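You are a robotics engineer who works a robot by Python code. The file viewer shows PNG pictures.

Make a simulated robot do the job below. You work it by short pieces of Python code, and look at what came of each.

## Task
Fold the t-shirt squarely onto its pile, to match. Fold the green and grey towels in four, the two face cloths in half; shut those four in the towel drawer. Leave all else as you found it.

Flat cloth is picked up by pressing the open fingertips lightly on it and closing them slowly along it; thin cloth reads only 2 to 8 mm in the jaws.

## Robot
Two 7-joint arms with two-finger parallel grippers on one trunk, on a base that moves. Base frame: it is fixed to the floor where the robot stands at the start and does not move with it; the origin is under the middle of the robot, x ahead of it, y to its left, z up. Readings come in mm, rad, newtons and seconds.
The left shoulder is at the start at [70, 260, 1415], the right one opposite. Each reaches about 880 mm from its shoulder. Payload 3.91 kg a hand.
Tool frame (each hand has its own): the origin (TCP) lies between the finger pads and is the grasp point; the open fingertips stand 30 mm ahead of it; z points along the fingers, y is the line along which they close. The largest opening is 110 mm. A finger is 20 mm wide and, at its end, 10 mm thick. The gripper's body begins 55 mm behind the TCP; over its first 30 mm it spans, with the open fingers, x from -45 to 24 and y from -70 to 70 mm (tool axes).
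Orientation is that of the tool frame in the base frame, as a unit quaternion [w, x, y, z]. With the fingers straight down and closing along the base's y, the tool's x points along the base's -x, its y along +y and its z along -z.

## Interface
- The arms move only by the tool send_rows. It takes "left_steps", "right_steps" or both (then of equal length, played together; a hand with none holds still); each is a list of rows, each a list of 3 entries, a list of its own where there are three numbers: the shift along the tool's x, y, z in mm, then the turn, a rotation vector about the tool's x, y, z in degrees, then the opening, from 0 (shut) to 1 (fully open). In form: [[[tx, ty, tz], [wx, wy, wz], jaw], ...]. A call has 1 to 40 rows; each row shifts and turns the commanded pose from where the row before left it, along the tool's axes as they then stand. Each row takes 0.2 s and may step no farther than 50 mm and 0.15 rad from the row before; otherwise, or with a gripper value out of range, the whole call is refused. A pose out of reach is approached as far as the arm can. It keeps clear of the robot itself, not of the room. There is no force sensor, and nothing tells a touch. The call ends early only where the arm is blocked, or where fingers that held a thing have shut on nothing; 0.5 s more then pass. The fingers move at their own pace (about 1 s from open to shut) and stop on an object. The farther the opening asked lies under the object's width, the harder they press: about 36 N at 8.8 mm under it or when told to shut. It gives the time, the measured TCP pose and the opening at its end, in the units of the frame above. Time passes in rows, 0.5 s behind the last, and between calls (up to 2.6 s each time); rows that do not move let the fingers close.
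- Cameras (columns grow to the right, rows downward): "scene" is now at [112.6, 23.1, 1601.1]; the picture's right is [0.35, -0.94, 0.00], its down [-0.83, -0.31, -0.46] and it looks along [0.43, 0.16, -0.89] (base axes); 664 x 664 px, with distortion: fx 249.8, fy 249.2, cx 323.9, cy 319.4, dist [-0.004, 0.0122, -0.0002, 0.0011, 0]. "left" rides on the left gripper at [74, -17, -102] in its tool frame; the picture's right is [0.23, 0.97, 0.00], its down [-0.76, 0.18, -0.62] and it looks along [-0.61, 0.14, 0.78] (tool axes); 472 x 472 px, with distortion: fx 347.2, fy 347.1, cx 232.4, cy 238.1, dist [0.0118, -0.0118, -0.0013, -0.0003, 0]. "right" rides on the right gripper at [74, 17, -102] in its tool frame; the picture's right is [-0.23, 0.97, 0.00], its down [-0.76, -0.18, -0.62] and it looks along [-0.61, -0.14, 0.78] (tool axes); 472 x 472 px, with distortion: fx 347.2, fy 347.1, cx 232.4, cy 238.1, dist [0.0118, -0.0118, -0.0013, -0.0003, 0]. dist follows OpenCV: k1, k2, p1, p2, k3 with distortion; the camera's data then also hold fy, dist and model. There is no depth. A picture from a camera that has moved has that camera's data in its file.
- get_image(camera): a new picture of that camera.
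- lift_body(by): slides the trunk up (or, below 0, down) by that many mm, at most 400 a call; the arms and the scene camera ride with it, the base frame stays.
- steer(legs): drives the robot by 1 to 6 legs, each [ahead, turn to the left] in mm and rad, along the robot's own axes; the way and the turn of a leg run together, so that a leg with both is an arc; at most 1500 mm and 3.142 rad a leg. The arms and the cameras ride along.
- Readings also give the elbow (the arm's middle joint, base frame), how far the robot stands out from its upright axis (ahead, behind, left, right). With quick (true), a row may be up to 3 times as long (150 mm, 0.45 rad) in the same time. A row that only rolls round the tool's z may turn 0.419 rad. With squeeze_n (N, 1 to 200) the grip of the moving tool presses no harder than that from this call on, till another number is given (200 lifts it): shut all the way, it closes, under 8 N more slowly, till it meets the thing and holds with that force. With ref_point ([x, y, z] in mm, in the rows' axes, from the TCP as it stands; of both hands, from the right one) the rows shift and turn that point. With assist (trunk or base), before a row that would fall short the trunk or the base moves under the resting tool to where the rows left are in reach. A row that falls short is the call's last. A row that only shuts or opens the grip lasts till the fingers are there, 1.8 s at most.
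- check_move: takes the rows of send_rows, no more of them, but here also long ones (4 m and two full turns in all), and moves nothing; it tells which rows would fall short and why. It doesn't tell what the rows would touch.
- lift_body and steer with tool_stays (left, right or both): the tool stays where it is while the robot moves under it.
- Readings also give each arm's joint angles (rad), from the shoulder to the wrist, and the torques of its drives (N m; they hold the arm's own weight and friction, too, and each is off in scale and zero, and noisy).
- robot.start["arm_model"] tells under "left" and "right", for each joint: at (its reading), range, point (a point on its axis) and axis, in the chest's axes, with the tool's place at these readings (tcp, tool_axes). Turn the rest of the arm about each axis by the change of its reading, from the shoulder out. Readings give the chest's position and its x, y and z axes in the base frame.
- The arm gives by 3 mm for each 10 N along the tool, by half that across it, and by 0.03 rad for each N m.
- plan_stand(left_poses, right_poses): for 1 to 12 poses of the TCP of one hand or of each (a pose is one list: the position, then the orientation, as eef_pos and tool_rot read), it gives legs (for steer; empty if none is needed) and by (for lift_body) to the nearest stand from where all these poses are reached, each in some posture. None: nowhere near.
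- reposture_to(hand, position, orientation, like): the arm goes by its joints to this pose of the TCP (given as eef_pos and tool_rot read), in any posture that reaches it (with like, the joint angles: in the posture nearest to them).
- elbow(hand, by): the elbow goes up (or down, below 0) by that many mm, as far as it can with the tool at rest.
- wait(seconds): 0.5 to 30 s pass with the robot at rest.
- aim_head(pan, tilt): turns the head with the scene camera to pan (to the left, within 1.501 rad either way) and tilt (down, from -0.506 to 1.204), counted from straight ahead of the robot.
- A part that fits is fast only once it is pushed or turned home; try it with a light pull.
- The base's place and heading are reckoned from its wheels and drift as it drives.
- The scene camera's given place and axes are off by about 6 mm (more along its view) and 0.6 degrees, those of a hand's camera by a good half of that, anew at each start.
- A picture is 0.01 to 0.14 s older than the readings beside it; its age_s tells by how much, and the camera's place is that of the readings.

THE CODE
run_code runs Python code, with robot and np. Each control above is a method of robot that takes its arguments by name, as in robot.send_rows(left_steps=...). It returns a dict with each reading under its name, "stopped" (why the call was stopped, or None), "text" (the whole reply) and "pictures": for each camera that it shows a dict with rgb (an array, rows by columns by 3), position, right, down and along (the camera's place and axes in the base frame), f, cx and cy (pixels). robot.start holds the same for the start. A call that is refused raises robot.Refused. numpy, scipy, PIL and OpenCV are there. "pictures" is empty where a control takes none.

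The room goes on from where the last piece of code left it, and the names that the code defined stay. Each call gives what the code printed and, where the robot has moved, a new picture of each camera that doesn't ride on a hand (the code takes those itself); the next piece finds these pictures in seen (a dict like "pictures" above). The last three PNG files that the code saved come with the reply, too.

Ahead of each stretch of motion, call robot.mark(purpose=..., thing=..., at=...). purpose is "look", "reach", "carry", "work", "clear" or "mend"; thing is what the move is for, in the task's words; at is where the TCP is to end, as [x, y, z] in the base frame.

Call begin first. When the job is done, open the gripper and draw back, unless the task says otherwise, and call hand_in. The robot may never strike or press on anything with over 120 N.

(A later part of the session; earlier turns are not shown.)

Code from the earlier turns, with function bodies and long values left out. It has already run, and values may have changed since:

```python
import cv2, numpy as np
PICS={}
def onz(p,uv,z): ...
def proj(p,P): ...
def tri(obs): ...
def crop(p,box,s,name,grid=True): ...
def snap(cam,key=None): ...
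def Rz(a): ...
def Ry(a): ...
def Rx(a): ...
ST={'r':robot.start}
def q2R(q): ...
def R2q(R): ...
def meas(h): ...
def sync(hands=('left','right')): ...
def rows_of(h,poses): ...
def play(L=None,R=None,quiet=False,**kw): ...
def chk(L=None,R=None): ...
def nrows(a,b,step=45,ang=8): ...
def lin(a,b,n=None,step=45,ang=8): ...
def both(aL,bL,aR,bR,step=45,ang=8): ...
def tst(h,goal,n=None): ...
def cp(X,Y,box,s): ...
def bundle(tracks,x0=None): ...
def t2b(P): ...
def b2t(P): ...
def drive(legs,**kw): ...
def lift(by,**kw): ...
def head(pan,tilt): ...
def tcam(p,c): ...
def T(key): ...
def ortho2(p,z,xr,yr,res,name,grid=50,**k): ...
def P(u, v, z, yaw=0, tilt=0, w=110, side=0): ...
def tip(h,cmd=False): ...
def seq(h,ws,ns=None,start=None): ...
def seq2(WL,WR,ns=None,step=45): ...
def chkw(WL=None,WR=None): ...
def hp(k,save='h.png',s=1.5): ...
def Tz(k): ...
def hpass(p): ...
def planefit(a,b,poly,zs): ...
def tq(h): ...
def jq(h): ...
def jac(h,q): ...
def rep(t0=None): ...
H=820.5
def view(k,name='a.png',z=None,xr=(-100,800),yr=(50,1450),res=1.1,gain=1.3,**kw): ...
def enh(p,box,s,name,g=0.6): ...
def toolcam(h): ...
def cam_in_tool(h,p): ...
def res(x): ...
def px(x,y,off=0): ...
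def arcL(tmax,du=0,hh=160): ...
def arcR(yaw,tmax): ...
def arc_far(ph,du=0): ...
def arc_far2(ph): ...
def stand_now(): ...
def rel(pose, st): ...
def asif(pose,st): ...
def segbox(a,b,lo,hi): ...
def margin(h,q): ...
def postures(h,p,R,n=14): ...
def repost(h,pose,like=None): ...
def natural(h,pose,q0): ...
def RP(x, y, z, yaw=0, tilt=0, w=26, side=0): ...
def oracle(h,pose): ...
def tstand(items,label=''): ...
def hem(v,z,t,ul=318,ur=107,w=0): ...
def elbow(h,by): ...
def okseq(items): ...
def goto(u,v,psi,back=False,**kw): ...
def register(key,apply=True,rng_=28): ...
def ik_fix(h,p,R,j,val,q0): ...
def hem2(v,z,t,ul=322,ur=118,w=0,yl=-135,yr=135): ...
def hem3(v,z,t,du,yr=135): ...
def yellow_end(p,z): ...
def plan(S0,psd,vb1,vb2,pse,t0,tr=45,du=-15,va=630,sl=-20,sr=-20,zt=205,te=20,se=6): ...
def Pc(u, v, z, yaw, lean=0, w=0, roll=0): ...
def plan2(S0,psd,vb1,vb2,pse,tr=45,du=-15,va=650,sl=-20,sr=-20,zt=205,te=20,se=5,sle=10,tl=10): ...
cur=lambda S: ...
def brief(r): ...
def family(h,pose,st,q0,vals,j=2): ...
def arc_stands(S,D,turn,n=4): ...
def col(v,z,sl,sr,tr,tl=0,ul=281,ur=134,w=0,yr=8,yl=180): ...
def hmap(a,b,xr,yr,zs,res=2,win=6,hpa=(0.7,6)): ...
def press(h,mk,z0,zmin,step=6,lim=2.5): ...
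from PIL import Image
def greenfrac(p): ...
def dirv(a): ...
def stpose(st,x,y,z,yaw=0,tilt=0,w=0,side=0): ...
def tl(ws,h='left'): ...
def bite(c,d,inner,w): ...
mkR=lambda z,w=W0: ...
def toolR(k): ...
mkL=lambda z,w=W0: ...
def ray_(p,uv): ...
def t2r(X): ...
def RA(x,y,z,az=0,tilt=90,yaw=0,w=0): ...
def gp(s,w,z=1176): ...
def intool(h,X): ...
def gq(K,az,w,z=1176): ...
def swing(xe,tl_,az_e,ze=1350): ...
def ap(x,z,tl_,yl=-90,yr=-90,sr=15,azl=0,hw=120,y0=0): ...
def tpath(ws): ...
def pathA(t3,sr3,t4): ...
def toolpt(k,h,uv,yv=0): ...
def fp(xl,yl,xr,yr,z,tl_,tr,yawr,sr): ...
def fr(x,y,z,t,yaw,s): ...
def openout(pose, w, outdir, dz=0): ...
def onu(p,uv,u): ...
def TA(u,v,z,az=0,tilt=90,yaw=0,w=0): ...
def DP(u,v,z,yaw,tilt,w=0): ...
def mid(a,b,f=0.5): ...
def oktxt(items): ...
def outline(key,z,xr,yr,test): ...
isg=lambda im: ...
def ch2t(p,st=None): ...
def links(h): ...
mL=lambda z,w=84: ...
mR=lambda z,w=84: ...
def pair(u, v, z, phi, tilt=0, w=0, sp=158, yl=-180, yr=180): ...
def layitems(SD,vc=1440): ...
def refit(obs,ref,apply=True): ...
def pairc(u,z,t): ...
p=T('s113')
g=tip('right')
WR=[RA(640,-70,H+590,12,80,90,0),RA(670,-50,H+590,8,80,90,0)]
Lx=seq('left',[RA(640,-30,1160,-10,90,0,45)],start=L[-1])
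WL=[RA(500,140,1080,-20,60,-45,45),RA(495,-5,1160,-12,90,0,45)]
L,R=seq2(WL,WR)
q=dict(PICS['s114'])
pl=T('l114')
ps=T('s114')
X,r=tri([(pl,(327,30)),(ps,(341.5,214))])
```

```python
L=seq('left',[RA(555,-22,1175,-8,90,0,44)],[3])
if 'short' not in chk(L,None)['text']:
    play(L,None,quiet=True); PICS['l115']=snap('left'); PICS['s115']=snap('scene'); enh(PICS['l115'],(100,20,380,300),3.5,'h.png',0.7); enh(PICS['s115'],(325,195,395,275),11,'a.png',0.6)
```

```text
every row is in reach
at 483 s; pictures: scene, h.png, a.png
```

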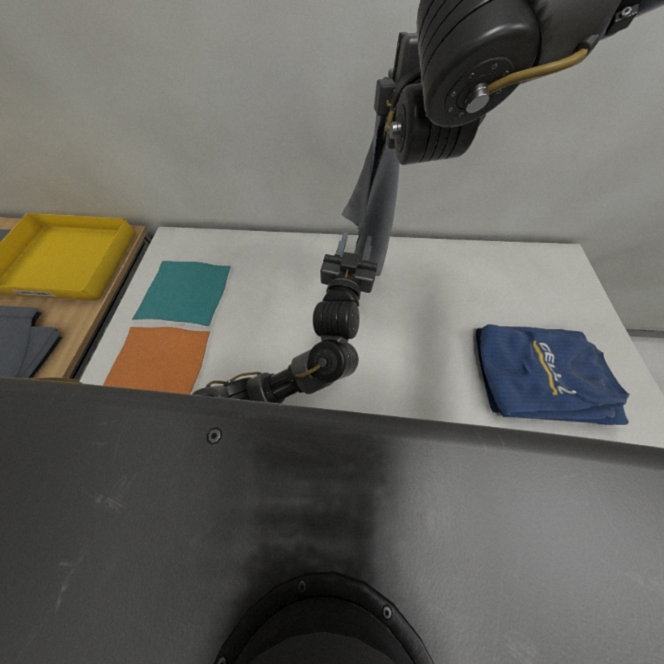

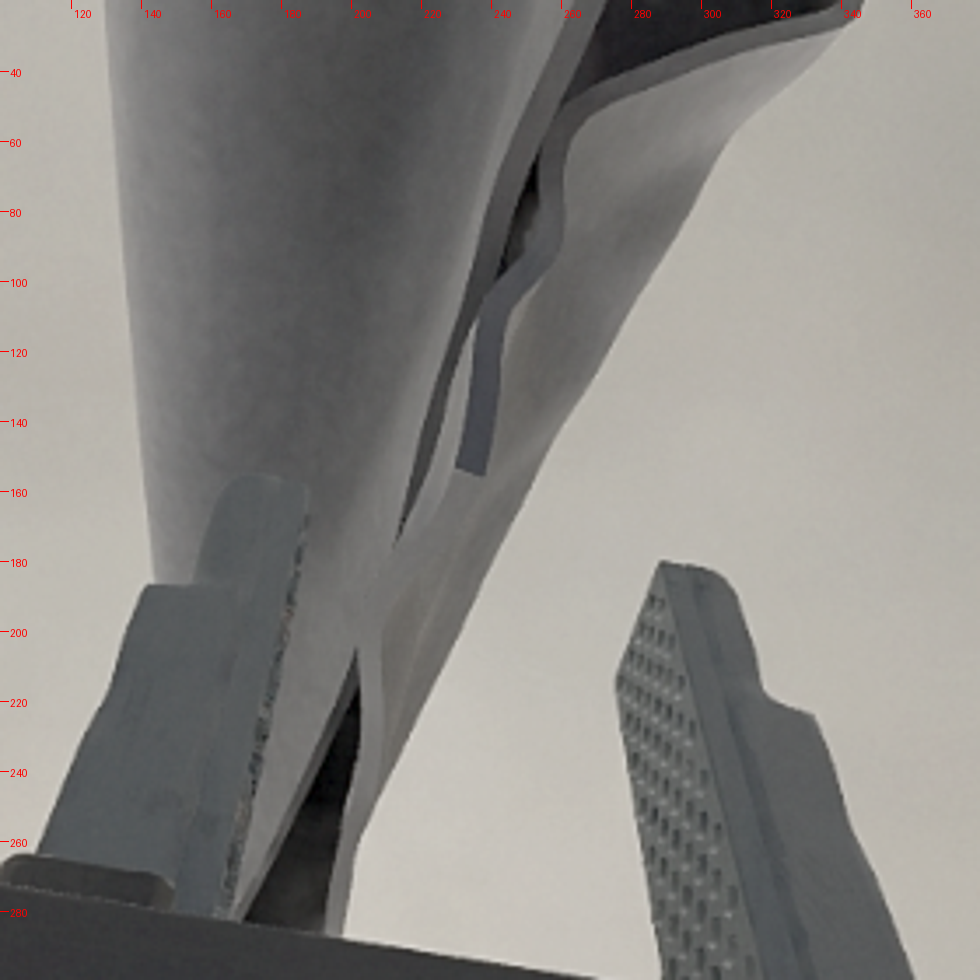

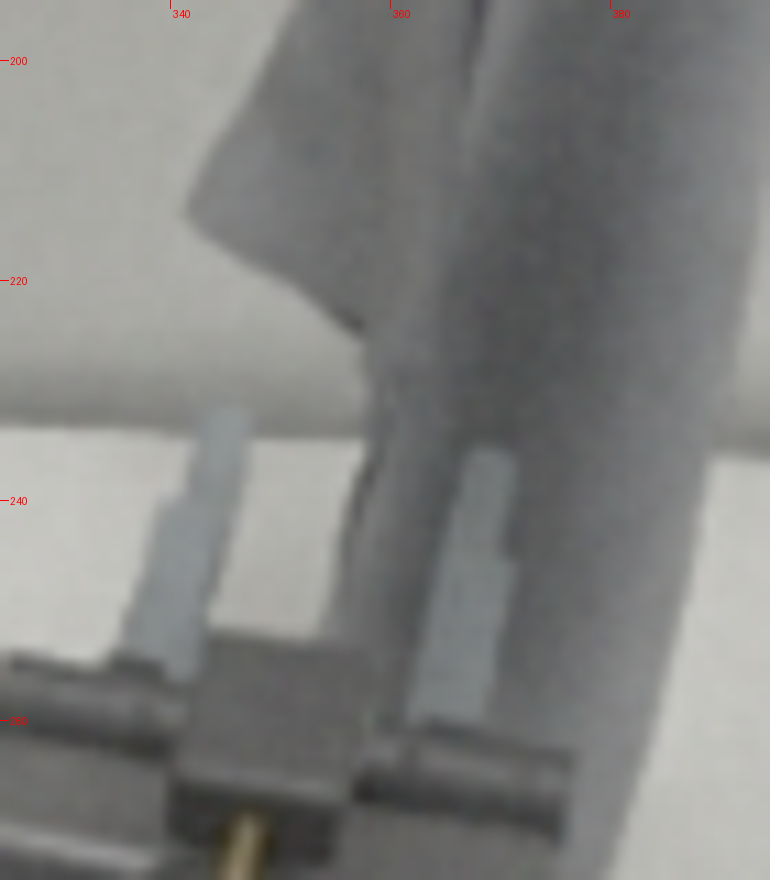

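```python
pl2=T('l115')
for a,b in [((225,132.5),(234,154)),((233,95),(241,107)),((246,85),(256,90)),((250,58),(260,53))]:
    X,r=tri([(pl,a),(pl2,b)]); print(t2r(X).round(1),intool('left',X).round(1),r)
for z in (1160,1165,1170):
    X=onz(pl2,(234,154),z)[0]; print(z,t2r(X).round(1),intool('left',X).round(1),proj(T('s115'),X).round(1))
```

```text
[ 580.6  -26.8 1171.3] [ 3.3 -0.6 56. ] [[-0.1, 0.1], [0.2, -0.2]]
[ 595.3  -29.3 1152. ] [22.6 -1.1 71. ] [[-0.8, 1.5], [1.0, -2.0]]
[ 617.7  -24.8 1148.6] [26.   6.4 92.5] [[-0.2, 0.7], [0.3, -0.9]]
[ 631.2  -28.  1133.4] [ 41.1   5.1 106.4] [[-0.0, 0.2], [0.0, -0.2]]
1160 [ 555.   -26.1 1160. ] [14.6 -3.5 30.6] [[358.  240.2]]
1165 [ 566.2  -26.4 1165. ] [ 9.6 -2.3 41.7] [[358.6 235.1]]
1170 [ 577.4  -26.7 1170. ] [ 4.6 -1.  52.9] [[359.2 230. ]]
at 483 s; pictures: none, as the robot has not moved
```

```python
L=seq('left',[RA(578,-26,1178,-5,76,0,34),RA(610,-28,1166,-4,68,0,30)],[2,3])
if 'short' not in chk(L,None)['text']:
    play(L,None,quiet=True); PICS['l116']=snap('left')
    play(seq('left',[RA(610,-28,1166,-4,68,0,0)],[1]),None,quiet=True); rep(); PICS['l117']=snap('left')
    Image.fromarray((255*(np.hstack([PICS['l116']['rgb'][:340],PICS['l117']['rgb'][:340]])/255.)**0.7).astype(np.uint8)).resize((1416,510),Image.BICUBIC).save('h.png')
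    print(np.linalg.norm(tip('left')-tip('right')))
```

```text
left hand would fall short: row 2 (row 2: the arm would meet the robot's body; short by 12.0 mm and 0.122 rad; another posture of the arm reaches the last pose; with assist the robot looks for a place from which the rows are in reach)
at 483 s; pictures: scene
```

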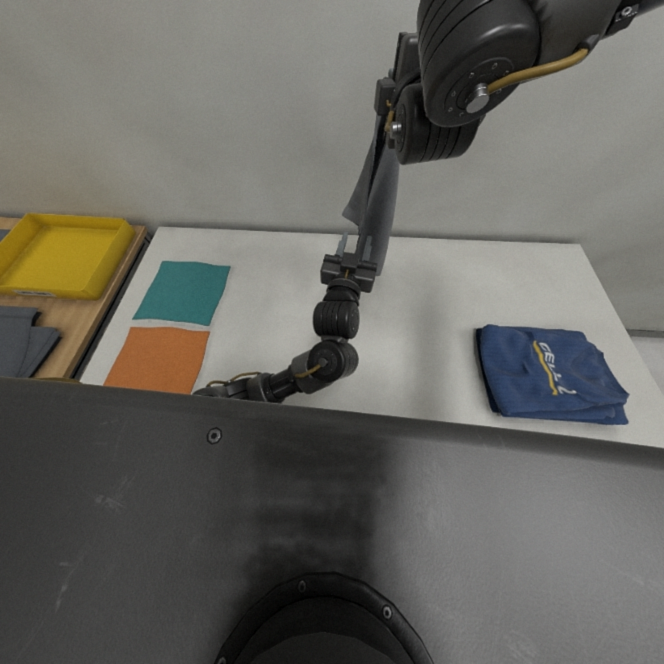

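```python
for az,tt in [(-11,76),(-12,80),(-14,84)]:
    L=seq('left',[RA(578,-25,1176,az,(tt+90)/2,0,34),RA(610,-30,1168,az,tt,0,30)],[2,3])
    if 'short' not in chk(L,None)['text']:
        print(az,tt)
        play(L,None,quiet=True); PICS['l116']=snap('left')
        play([(L[-1][0],L[-1][1],0.)],None,quiet=True); rep(); PICS['l117']=snap('left')
        Image.fromarray((255*(np.hstack([PICS['l116']['rgb'][:340],PICS['l117']['rgb'][:340]])/255.)**0.7).astype(np.uint8)).resize((1416,510),Image.BICUBIC).save('h.png')
        print(np.linalg.norm(tip('left')-tip('right'))); break
```

```text
every row is in reach
-11 76
left cmd [ 449.8  909.3 1168. ] err [-0.7 -0.8 -0.2] w 2.9 tq [16.27 -8.38  1.72  5.55 -0.58  0.69  0.05]
right cmd [ 509.2  887.6 1410.5] err [-0.3 -0.7 -0. ] w 2.9 tq [27.6   1.49  8.24 -2.88 -0.24 -1.02  0.03]
250.9114086981385
at 486 s; pictures: scene, h.png
```

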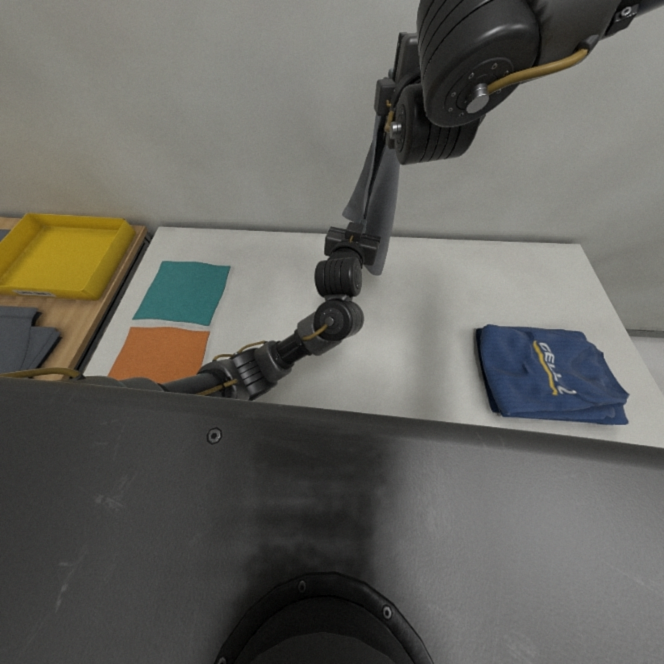

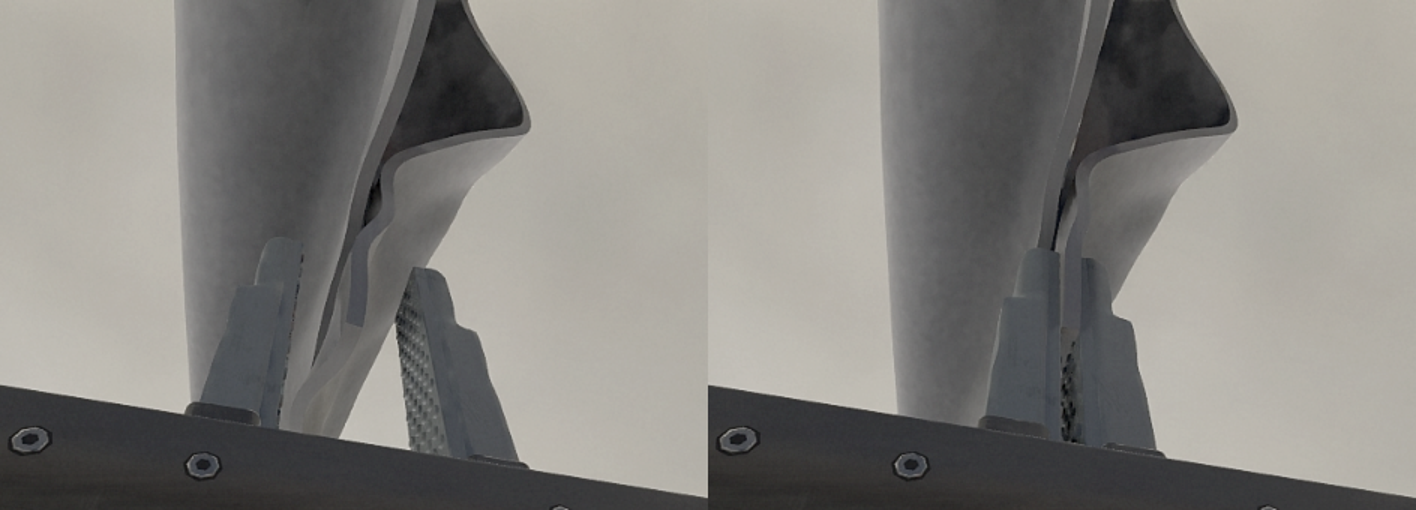

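```python
def swing2(xe,tl_,az_e,azr,y0=35,ze=1350,D=254):
    WL=[];WR=[]
    for f in (0.25,0.5,0.75,1.0):
        th=np.radians(5+85*f); Rr=np.array([670,-50,1410.5])+f*np.array([xe-670,y0-D/2+50,ze-1410.5]); dx=-60*(1-f)
        r=np.sqrt((250+(D-250)*f)**2-dx**2); Lp=Rr+np.array([dx,r*np.sin(th),-r*np.cos(th)])
        WL.append(RA(*Lp,az=-11*(1-f)+az_e*f,tilt=76+(tl_-76)*min(1,2*f),yaw=-90*f,w=0))
        WR.append(RA(*Rr,az=8+(azr-8)*f,tilt=80-8*f,yaw=90,w=0))
    return WL,WR
for a in [(600,80,-20,22),(610,75,-20,22),(590,85,-22,22),(620,72,-12,20)]:
    WL,WR=swing2(*a); L,R=seq2(WL,WR,step=35); print(a,end=' ')
    if 'short' not in chk(L,R)['text']:
        robot.mark(purpose='work',thing='grey towel',at=[float(x) for x in WL[-1][0]])
        play(L,R); hp('118'); PICS['s118']=snap('scene'); enh(PICS['s118'],(190,110,470,350),4,'a.png',0.8); break
```

```text
(600, 80, -20, 22) every row is in reach
t=489.3 stopped=None
 left: pos [936.9, -163.3, 1355.0] err [0.1, -0.8, -0.2] w 2.9 elbow [819.0, 246.0, 1376.0] q [1.4, 0.86, -1.274, 2.36, -0.654, -1.082, 0.429]
 right: pos [857.0, -423.8, 1360.0] err [-0.2, 1.7, 0.7] w 2.9 elbow [577.0, -682.0, 1551.0] q [2.018, 0.543, -1.901, 2.292, -0.827, -0.983, 1.138]
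 base [339.3, -158.4, -0.299] chest z 1413.4 out [600.0, 280.0, 600.0, 500.0]
 ** left joints allow a turn about the tool's z of : [3.491, -2.618]
 ** right joints allow a turn about the tool's z of : [1.745, -4.189]
at 490 s; pictures: scene, h.png, a.png
```

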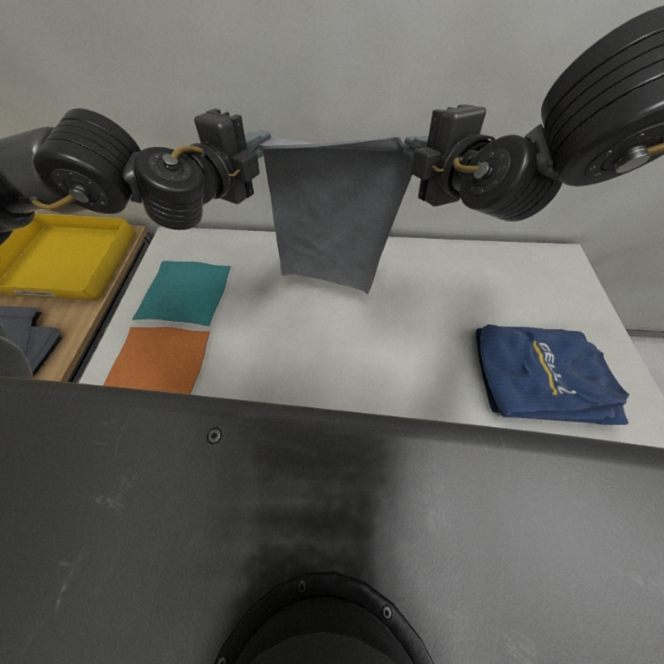

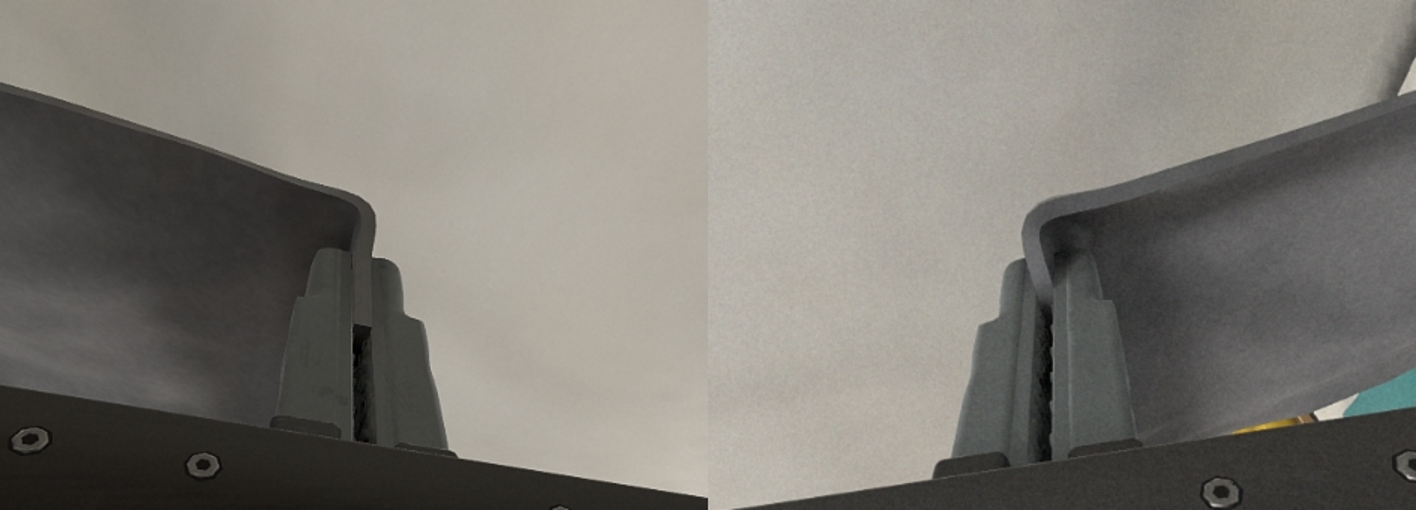

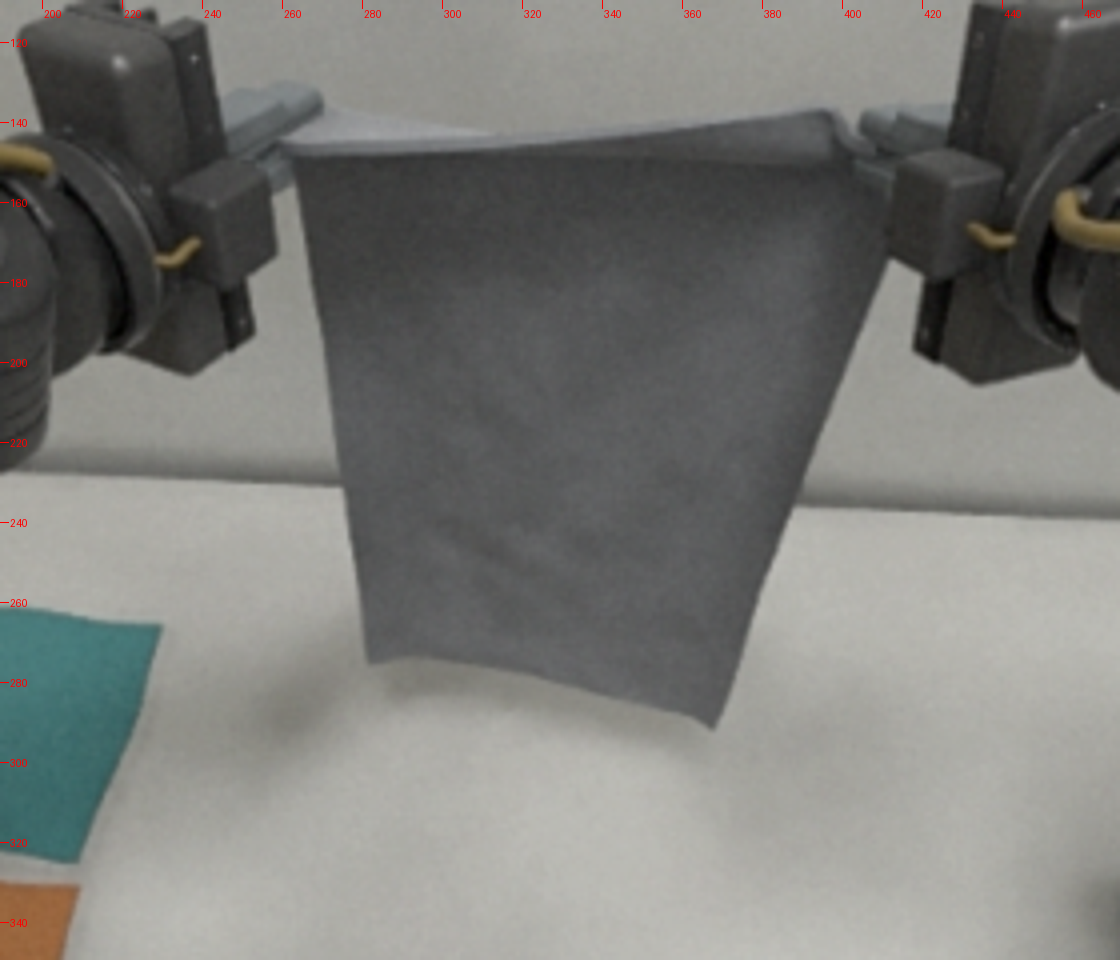

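```python
def ap2(x,z,t,az,hw=128,y0=38,yr=90): return RA(x,y0+hw,H+z,-az,t,-90,0),RA(x,y0-hw,H+z,az,t,yr,0)
def ap3(x,z,t,s,hw=128,y0=38,yr=90,sl=0): return RP(x,y0+hw,H+z,-90,t,0,side=-sl),RP(x,y0-hw,H+z,yr,t,0,side=s)
lay=[ap2(610,490,72,20),ap2(490,350,48,15),ap3(380,245,25,12),ap3(275,170,5,12)]
fold=[ap3(350,150,0,12,yr=85),ap3(440,100,-5,12,yr=70),ap3(490,50,-10,12,yr=60),ap3(512,15,-12,12,yr=55)]
tpath(lay+fold)
PICS['s119']=snap('scene'); enh(PICS['s119'],(230,220,420,320),6,'a.png',0.8)
```

```text
28 left hand would fall short: row 8, 9 (row 8: joint 3, 4 at its end (1 is at the shoulder); short by 29.0 mm and 0.087 rad; another posture of the arm reaches the last pose; with assist the robot looks for a place from which the rows are in reach)
at 493 s; pictures: scene, a.png
```

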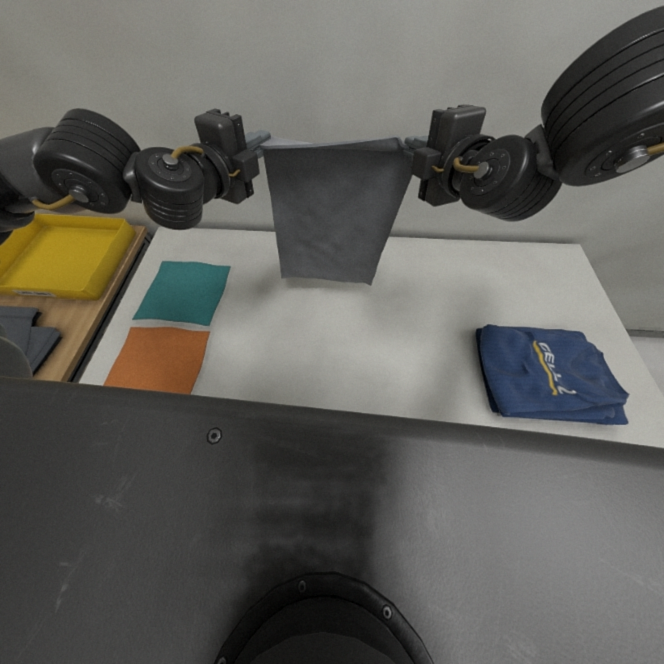

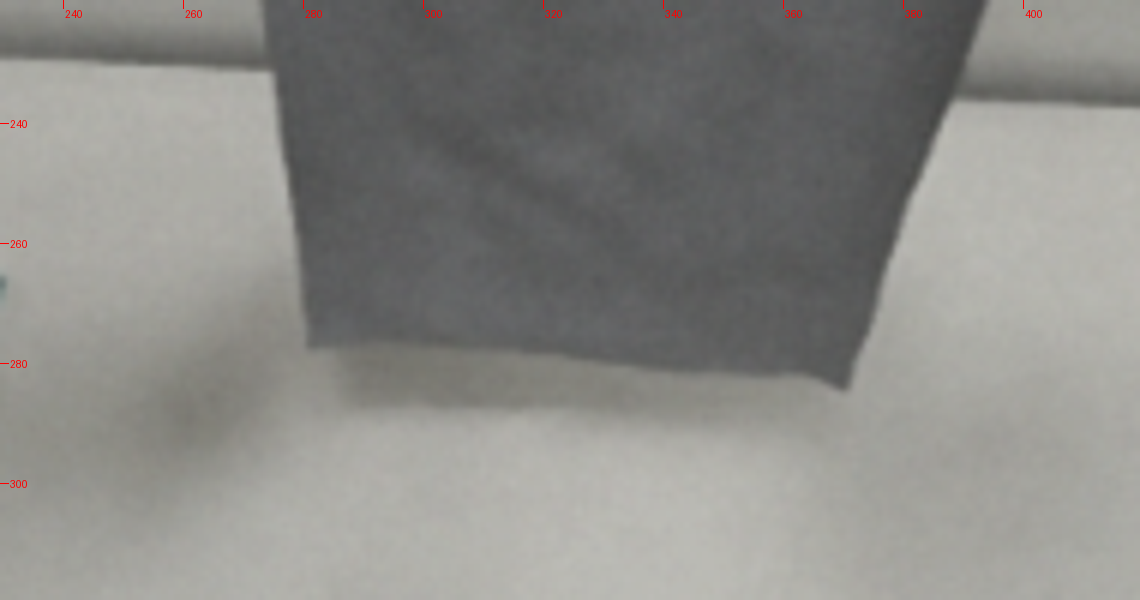

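```python
for lay in ([ap2(615,490,70,20),ap2(505,350,42,15),ap3(395,245,18,12),ap3(275,170,0,12)],[ap2(615,490,68,20),ap2(510,345,36,12),ap3(400,240,12,12),ap3(280,165,-3,12)],[ap2(615,490,70,20),ap2(520,345,45,12),ap3(410,235,25,12),ap3(290,160,5,12)]):
    if tpath(lay+fold):
        WL=[a for a,b in lay];WR=[b for a,b in lay]; L,R=seq2(WL,WR,step=42)
        robot.mark(purpose='work',thing='grey towel',at=[float(x) for x in WL[-1][0]])
        play(L,R); hp('120'); view('120','a.png',xr=(50,650),yr=(700,1300),res=0.6); break
```

```text
28 every row is in reach
t=496.4 stopped=None
 left: pos [652.1, -80.0, 1021.6] err [1.1, 0.8, 1.1] w 2.9 elbow [856.0, 0.0, 1378.0] q [1.52, 0.178, -2.243, 2.454, -1.14, -0.543, 2.173]
 right: pos [572.6, -331.3, 1019.9] err [-1.2, 0.1, 0.1] w 2.9 elbow [678.0, -574.0, 1368.0] q [1.492, 0.164, -2.204, 2.396, -0.942, -0.618, 2.03]
 base [339.3, -158.4, -0.299] chest z 1416.1 out [520.0, 280.0, 390.0, 380.0]
 ** left joints allow a turn about the tool's z of : [5.061, -0.873]
 ** right joints allow a turn about the tool's z of : [0.873, -5.061]
at 497 s; pictures: scene, h.png, a.png
```

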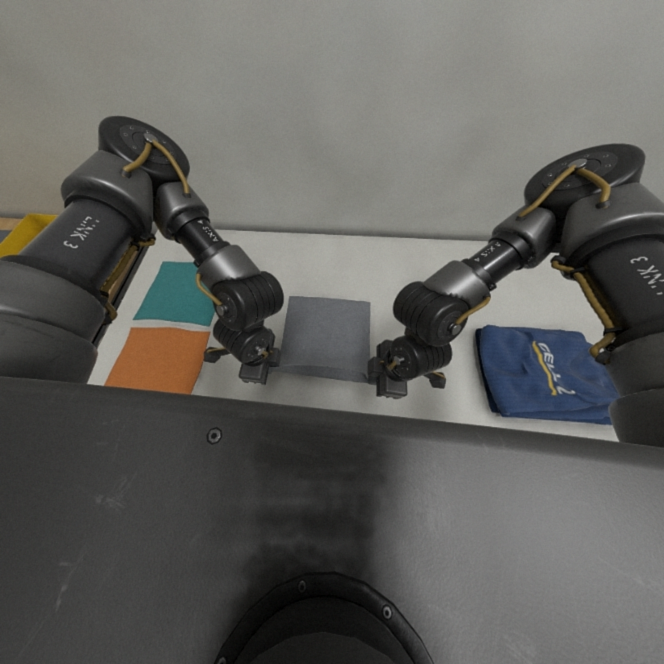

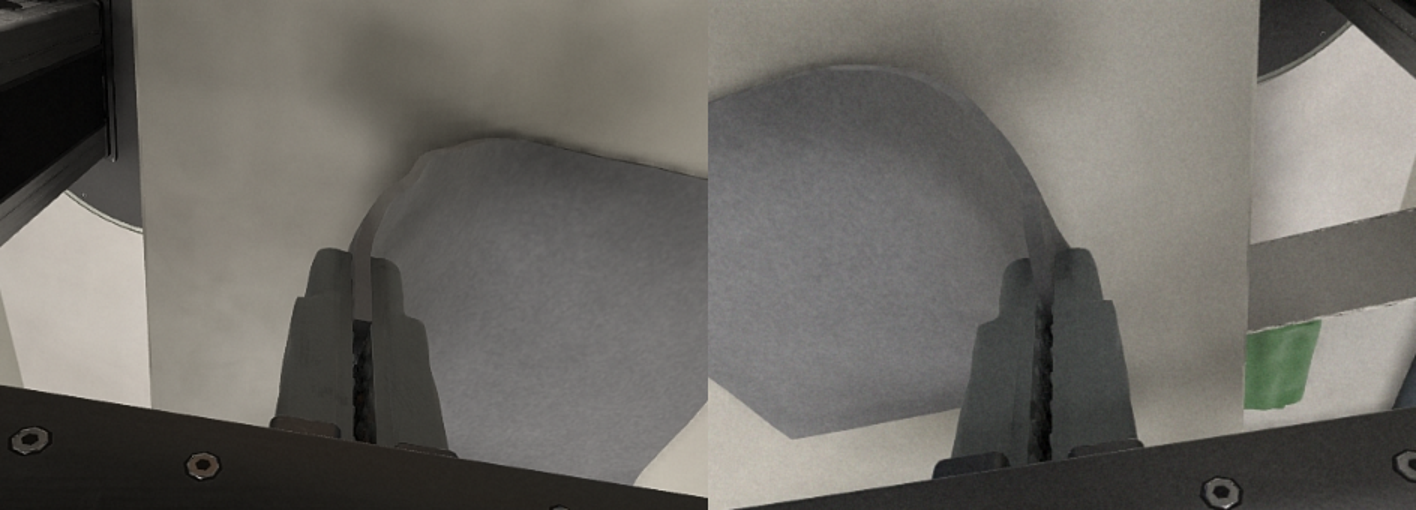

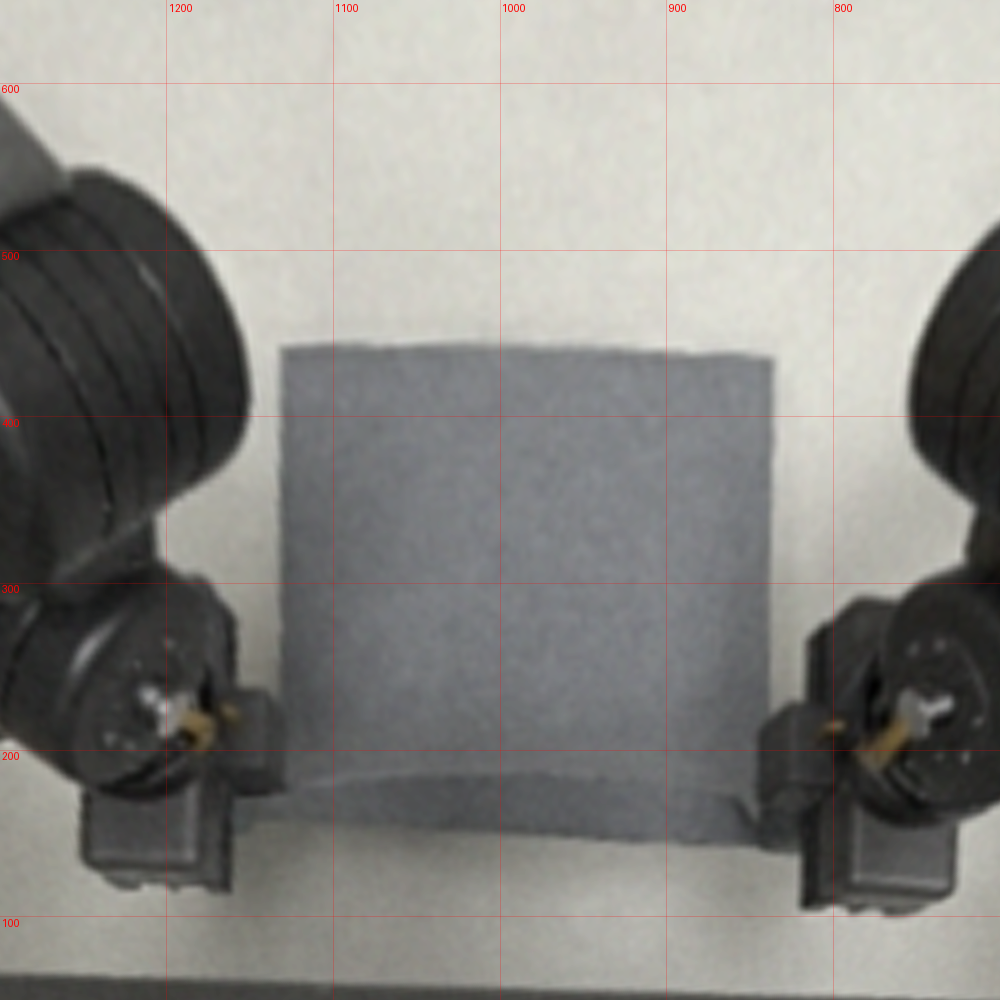

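```python
Dg=np.array([441,1131,H+4]);Cg=np.array([435,836,H+4]); print(t2r(Dg),t2r(Cg), t2r(onz(T('r120'),px(792,438,708),H+4)[0]))
print('left corner',toolpt('l120','left',px(362,320)))
enh(PICS['r120'],(190,130,280,250),7,'a.png',0.5)
def fold2(zl=15,dx=0):
    return [(RP(350,168,H+150,-90,0,0),RP(352,-90,H+150,85,0,0,side=12)),(RP(460,172,H+105,-90,-5,0),RP(468,-86,H+105,72,-3,0,side=14)),(RP(530,175,H+52,-90,-10,0),RP(545,-83,H+52,62,-7,0,side=16)),(RP(558+dx,176,H+zl,-90,-12,0),RP(575+dx,-82,H+zl,58,-8,0,side=16))]
tpath(fold2(12,8))
```

```text
[594.89  191.332 824.5  ] [ 597.311 -103.719  824.5  ] [592.17  186.851 824.5  ]
left corner [ 9.758  0.    -2.355]
12 every row is in reach
at 497 s; pictures: scene, a.png
```

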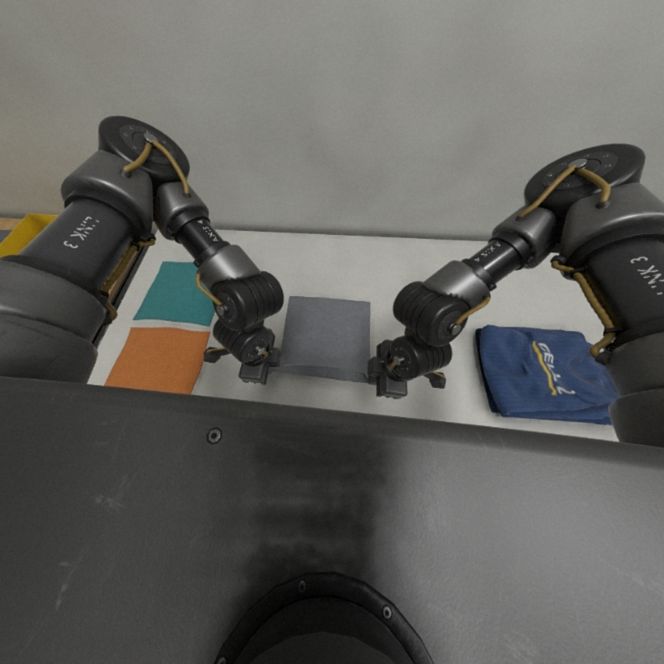

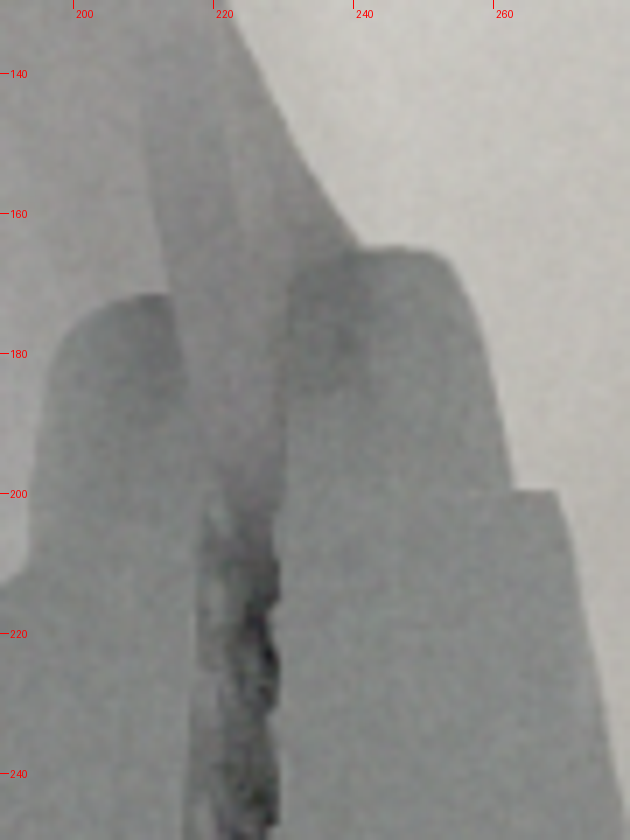

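```python
ws=[(RP(350,168,H+150,-90,0,0),RP(352,-89,H+150,85,0,0,side=12)),(RP(460,172,H+105,-90,-5,0),RP(468,-86,H+105,72,-3,0,side=14)),(RP(530,174,H+52,-90,-10,0),RP(545,-84,H+52,62,-7,0,side=16)),(RP(558,174,H+20,-90,-12,0),RP(573,-84,H+20,58,-8,0,side=16))]
WL=[a for a,b in ws];WR=[b for a,b in ws]; L,R=seq2(WL,WR,step=38)
if 'short' not in chk(L,R)['text']:
    play(L,R); hp('121'); view('121','a.png',xr=(130,580),yr=(730,1250),res=0.5)
```

```text
every row is in reach
t=500.4 stopped=None
 left: pos [929.5, -158.7, 869.8] err [-0.3, -0.4, -0.0] w 2.9 elbow [807.0, -64.0, 1263.0] q [1.216, -0.024, -2.29, 0.578, -1.009, 0.48, 0.799]
 right: pos [862.8, -416.1, 868.6] err [-0.7, 0.4, -0.5] w 2.9 elbow [670.0, -511.0, 1263.0] q [1.215, 0.014, -2.208, 0.689, -0.73, 0.494, 1.497]
 base [339.3, -158.4, -0.299] chest z 1412.8 out [660.0, 280.0, 330.0, 330.0]
 ** left joints allow a turn about the tool's z of : [4.014, -2.443]
 ** right joints allow a turn about the tool's z of : [1.92, -4.712]
at 500 s; pictures: scene, h.png, a.png
```

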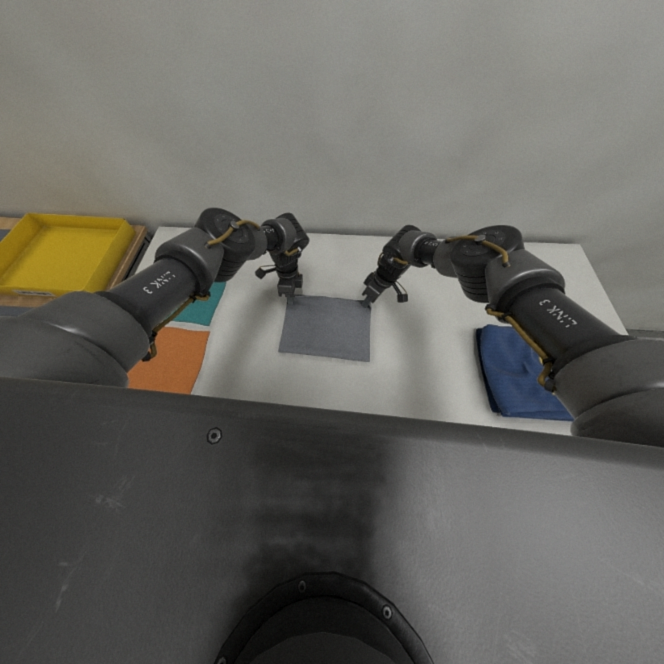

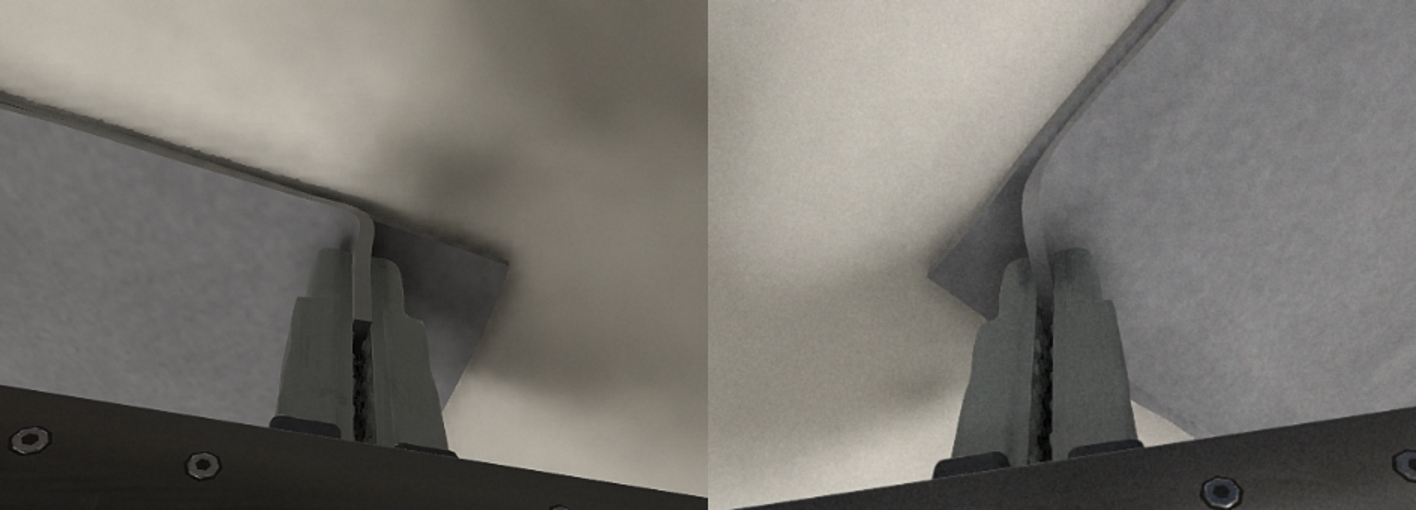

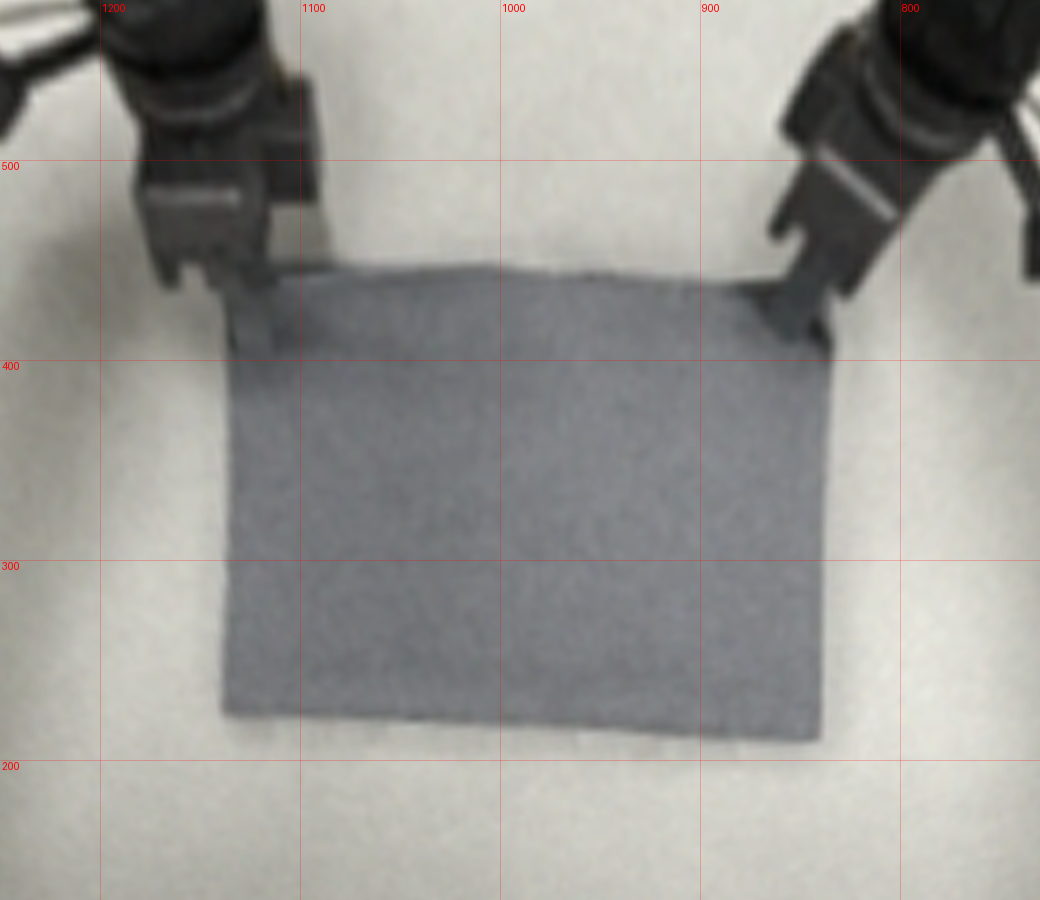

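```python
D2=onz(T('l121'),px(509,263),H+4)[0]; C2=onz(T('r121'),px(928,276,708),H+4)[0]
print('D',t2r(D2).round(1),'C',t2r(C2).round(1),'tips',t2r(tip('left')).round(1),t2r(tip('right')).round(1))
print('far edges',[t2r(onz(T('r121'),px(*q,708),z)[0]).round(1).tolist() for q,z in [((1195,438),H+4),((1190,420),H+10),((1135,392),H+4)]],t2r(onz(T('l121'),px(447,400),H+4)[0]).round(1))
print(toolpt('l121','left',px(366,218)),toolpt('r121','right',px(1030,190,708)))
```

```text
D [601.5 187.6 824.5] C [ 596.3 -107.6  824.5] tips [557.8 173.7 840.5] [572.2 -83.7 840.1]
far edges [[603.6, 57.7, 824.5], [593.3, 32.0, 830.5], [597.1, -2.2, 824.5]] [602.5 129.4 824.5]
[17.469  0.    37.661] [27.299  0.    33.406]
at 500 s; pictures: none, as the robot has not moved
```

```python
l0=RP(570,173,H+13,-90,-12,0); r0=RP(584,-85,H+14,58,-8,0,side=16)
WL=[l0,openout(l0,24,(1,0),2),openout(l0,50,(1,0),9),openout(l0,50,(1,0),45)]
WR=[r0,openout(r0,22,(1,-1),3),openout(r0,44,(1,-1),10),openout(r0,44,(1,-1),45)]
L,R=seq2(WL,WR,[2,2,2,2])
if 'short' not in chk(L,R)['text']:
    robot.mark(purpose='clear',thing='grey towel',at=[float(x) for x in WL[-1][0]])
    play(L,R); hp('122'); view('122','a.png',xr=(130,580),yr=(730,1250),res=0.5)
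```

```text
left hand would fall short: row 4, 5, 6 (row 4: joint 3 at its end (1 is at the shoulder); short by 5.0 mm and 0.0 rad; another posture of the arm reaches the last pose; with assist the robot looks for a place from which the rows are in reach)
at 500 s; pictures: scene
```

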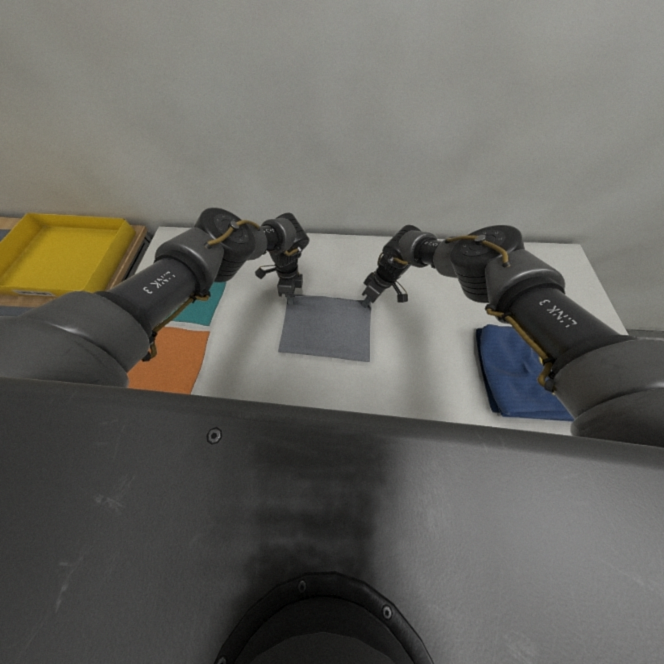

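```python
l0=RP(570,173,H+13,-90,-6,0); r0=RP(584,-85,H+14,58,-5,0,side=16)
WL=[l0,openout(l0,24,(1,0),1),openout(l0,50,(1,0),5),openout(l0,50,(1,0),45)]
WR=[r0,openout(r0,22,(1,-1),3),openout(r0,44,(1,-1),9),openout(r0,44,(1,-1),45)]
L,R=seq2(WL,WR,[2,2,2,2])
if 'short' not in chk(L,R)['text']:
    robot.mark(purpose='clear',thing='grey towel',at=[float(x) for x in WL[-1][0]])
    play(L,R); hp('122'); view('122','a.png',xr=(130,580),yr=(730,1250),res=0.5)
```

```text
every row is in reach
t=502.6 stopped=None
 left: pos [959.2, -169.6, 906.3] err [-0.6, -1.0, 0.4] w 50.0 elbow [826.0, -46.0, 1294.0] q [1.297, 0.042, -2.169, 0.707, -1.031, 0.325, 0.808]
 right: pos [885.3, -435.6, 903.2] err [0.1, -0.7, -0.6] w 43.6 elbow [675.0, -530.0, 1289.0] q [1.283, 0.058, -2.164, 0.745, -0.763, 0.459, 1.475]
 base [339.3, -158.4, -0.299] chest z 1412.8 out [680.0, 280.0, 330.0, 340.0]
 ** left joints allow a turn about the tool's z of : [4.014, -2.793]
 ** right joints allow a turn about the tool's z of : [2.269, -4.712]
at 503 s; pictures: scene, h.png, a.png
```

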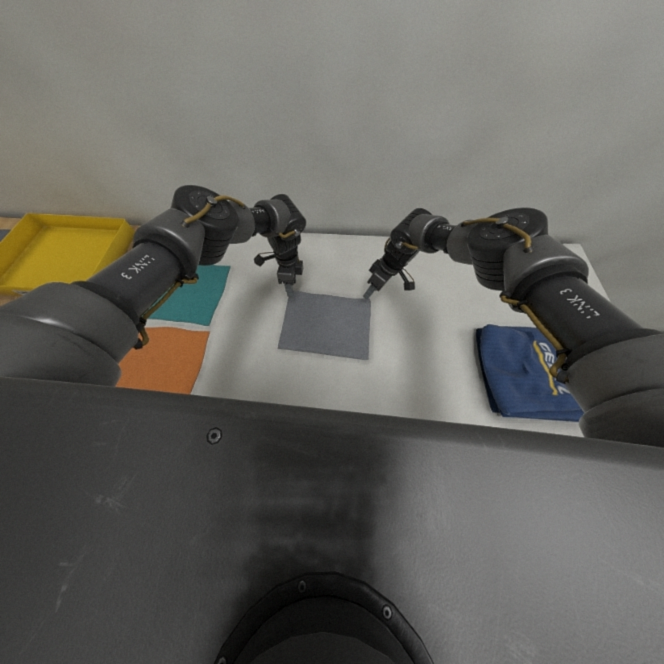

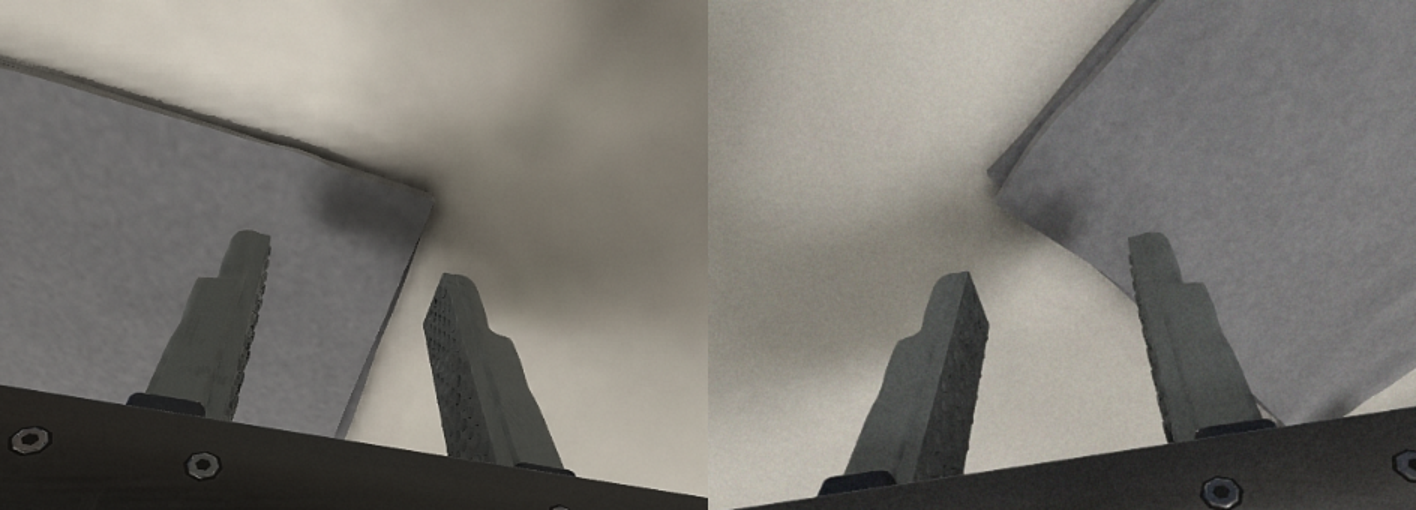

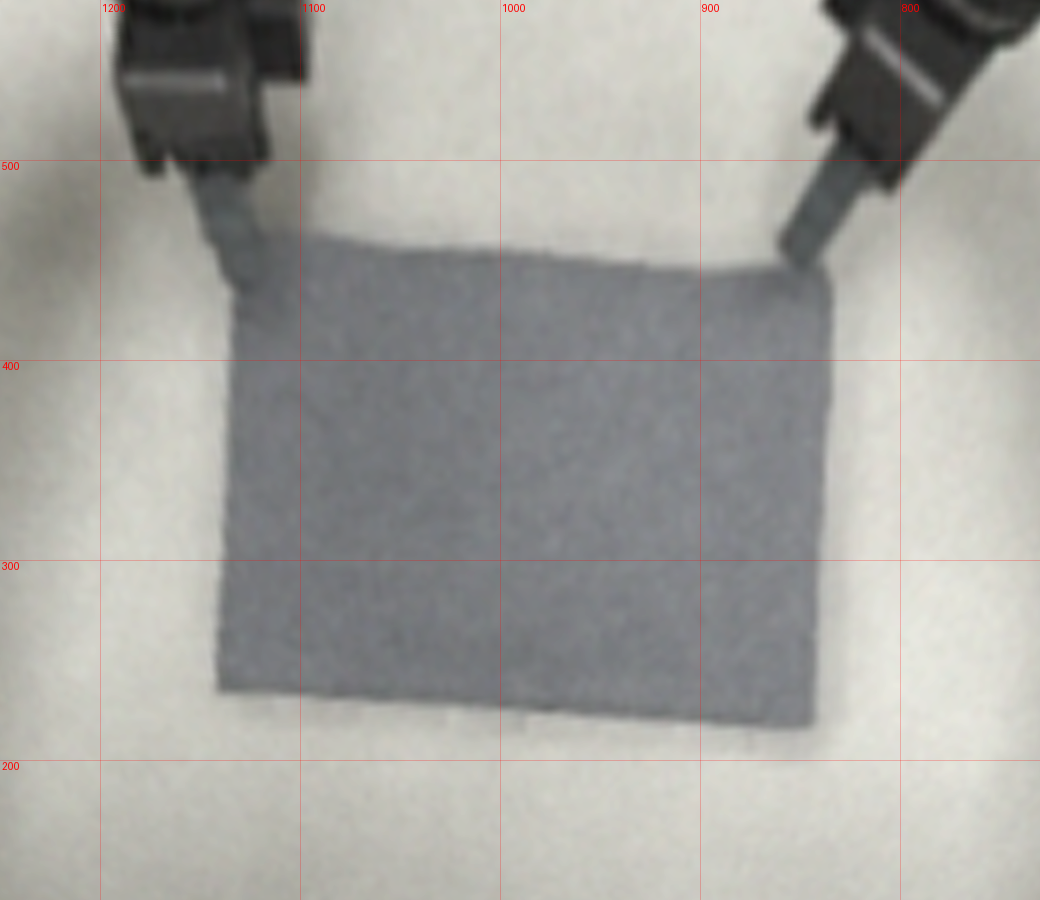

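```python
n=stand_now(); print(n)
cg=np.array([342.5,980.5]); phg=-3.7
for st in [n,(n[0],n[1],n[2]-4,n[3]),(n[0]+60,n[1]-3,n[2]-4,n[3]),(n[0]+80,n[1]-4,n[2]-4,n[3])]:
    items=[(stpose(st,560,180,H+80,-135,0,70),stpose(st,470,-90,H+90,120,0,70),st)]+[tuple(pair(*cg,z,phg,0,84,165))+(st,) for z in (H+40,H+5)]+[tuple(pair(*cg,H+110,phg+3,0,0,165))+(st,),tuple(pair(cg[0]+20,cg[1]-15,H+185,phg+28,0,0,165))+(st,)]
    print(np.round(st),oktxt(items))
```

```text
(np.float64(-159.10767548459162), np.float64(956.7225524347567), np.float64(-1.6352930737272686), 1412.8)
[-159.  957.   -2. 1413.] lrow 2 (row 2: the arm would meet the other arm; short by 7.0 mm and 0.035 rad
[-159.  957.   -6. 1413.] OK
[ -99.  954.   -6. 1413.] OK
[ -79.  953.   -6. 1413.] OK
at 503 s; pictures: scene
```

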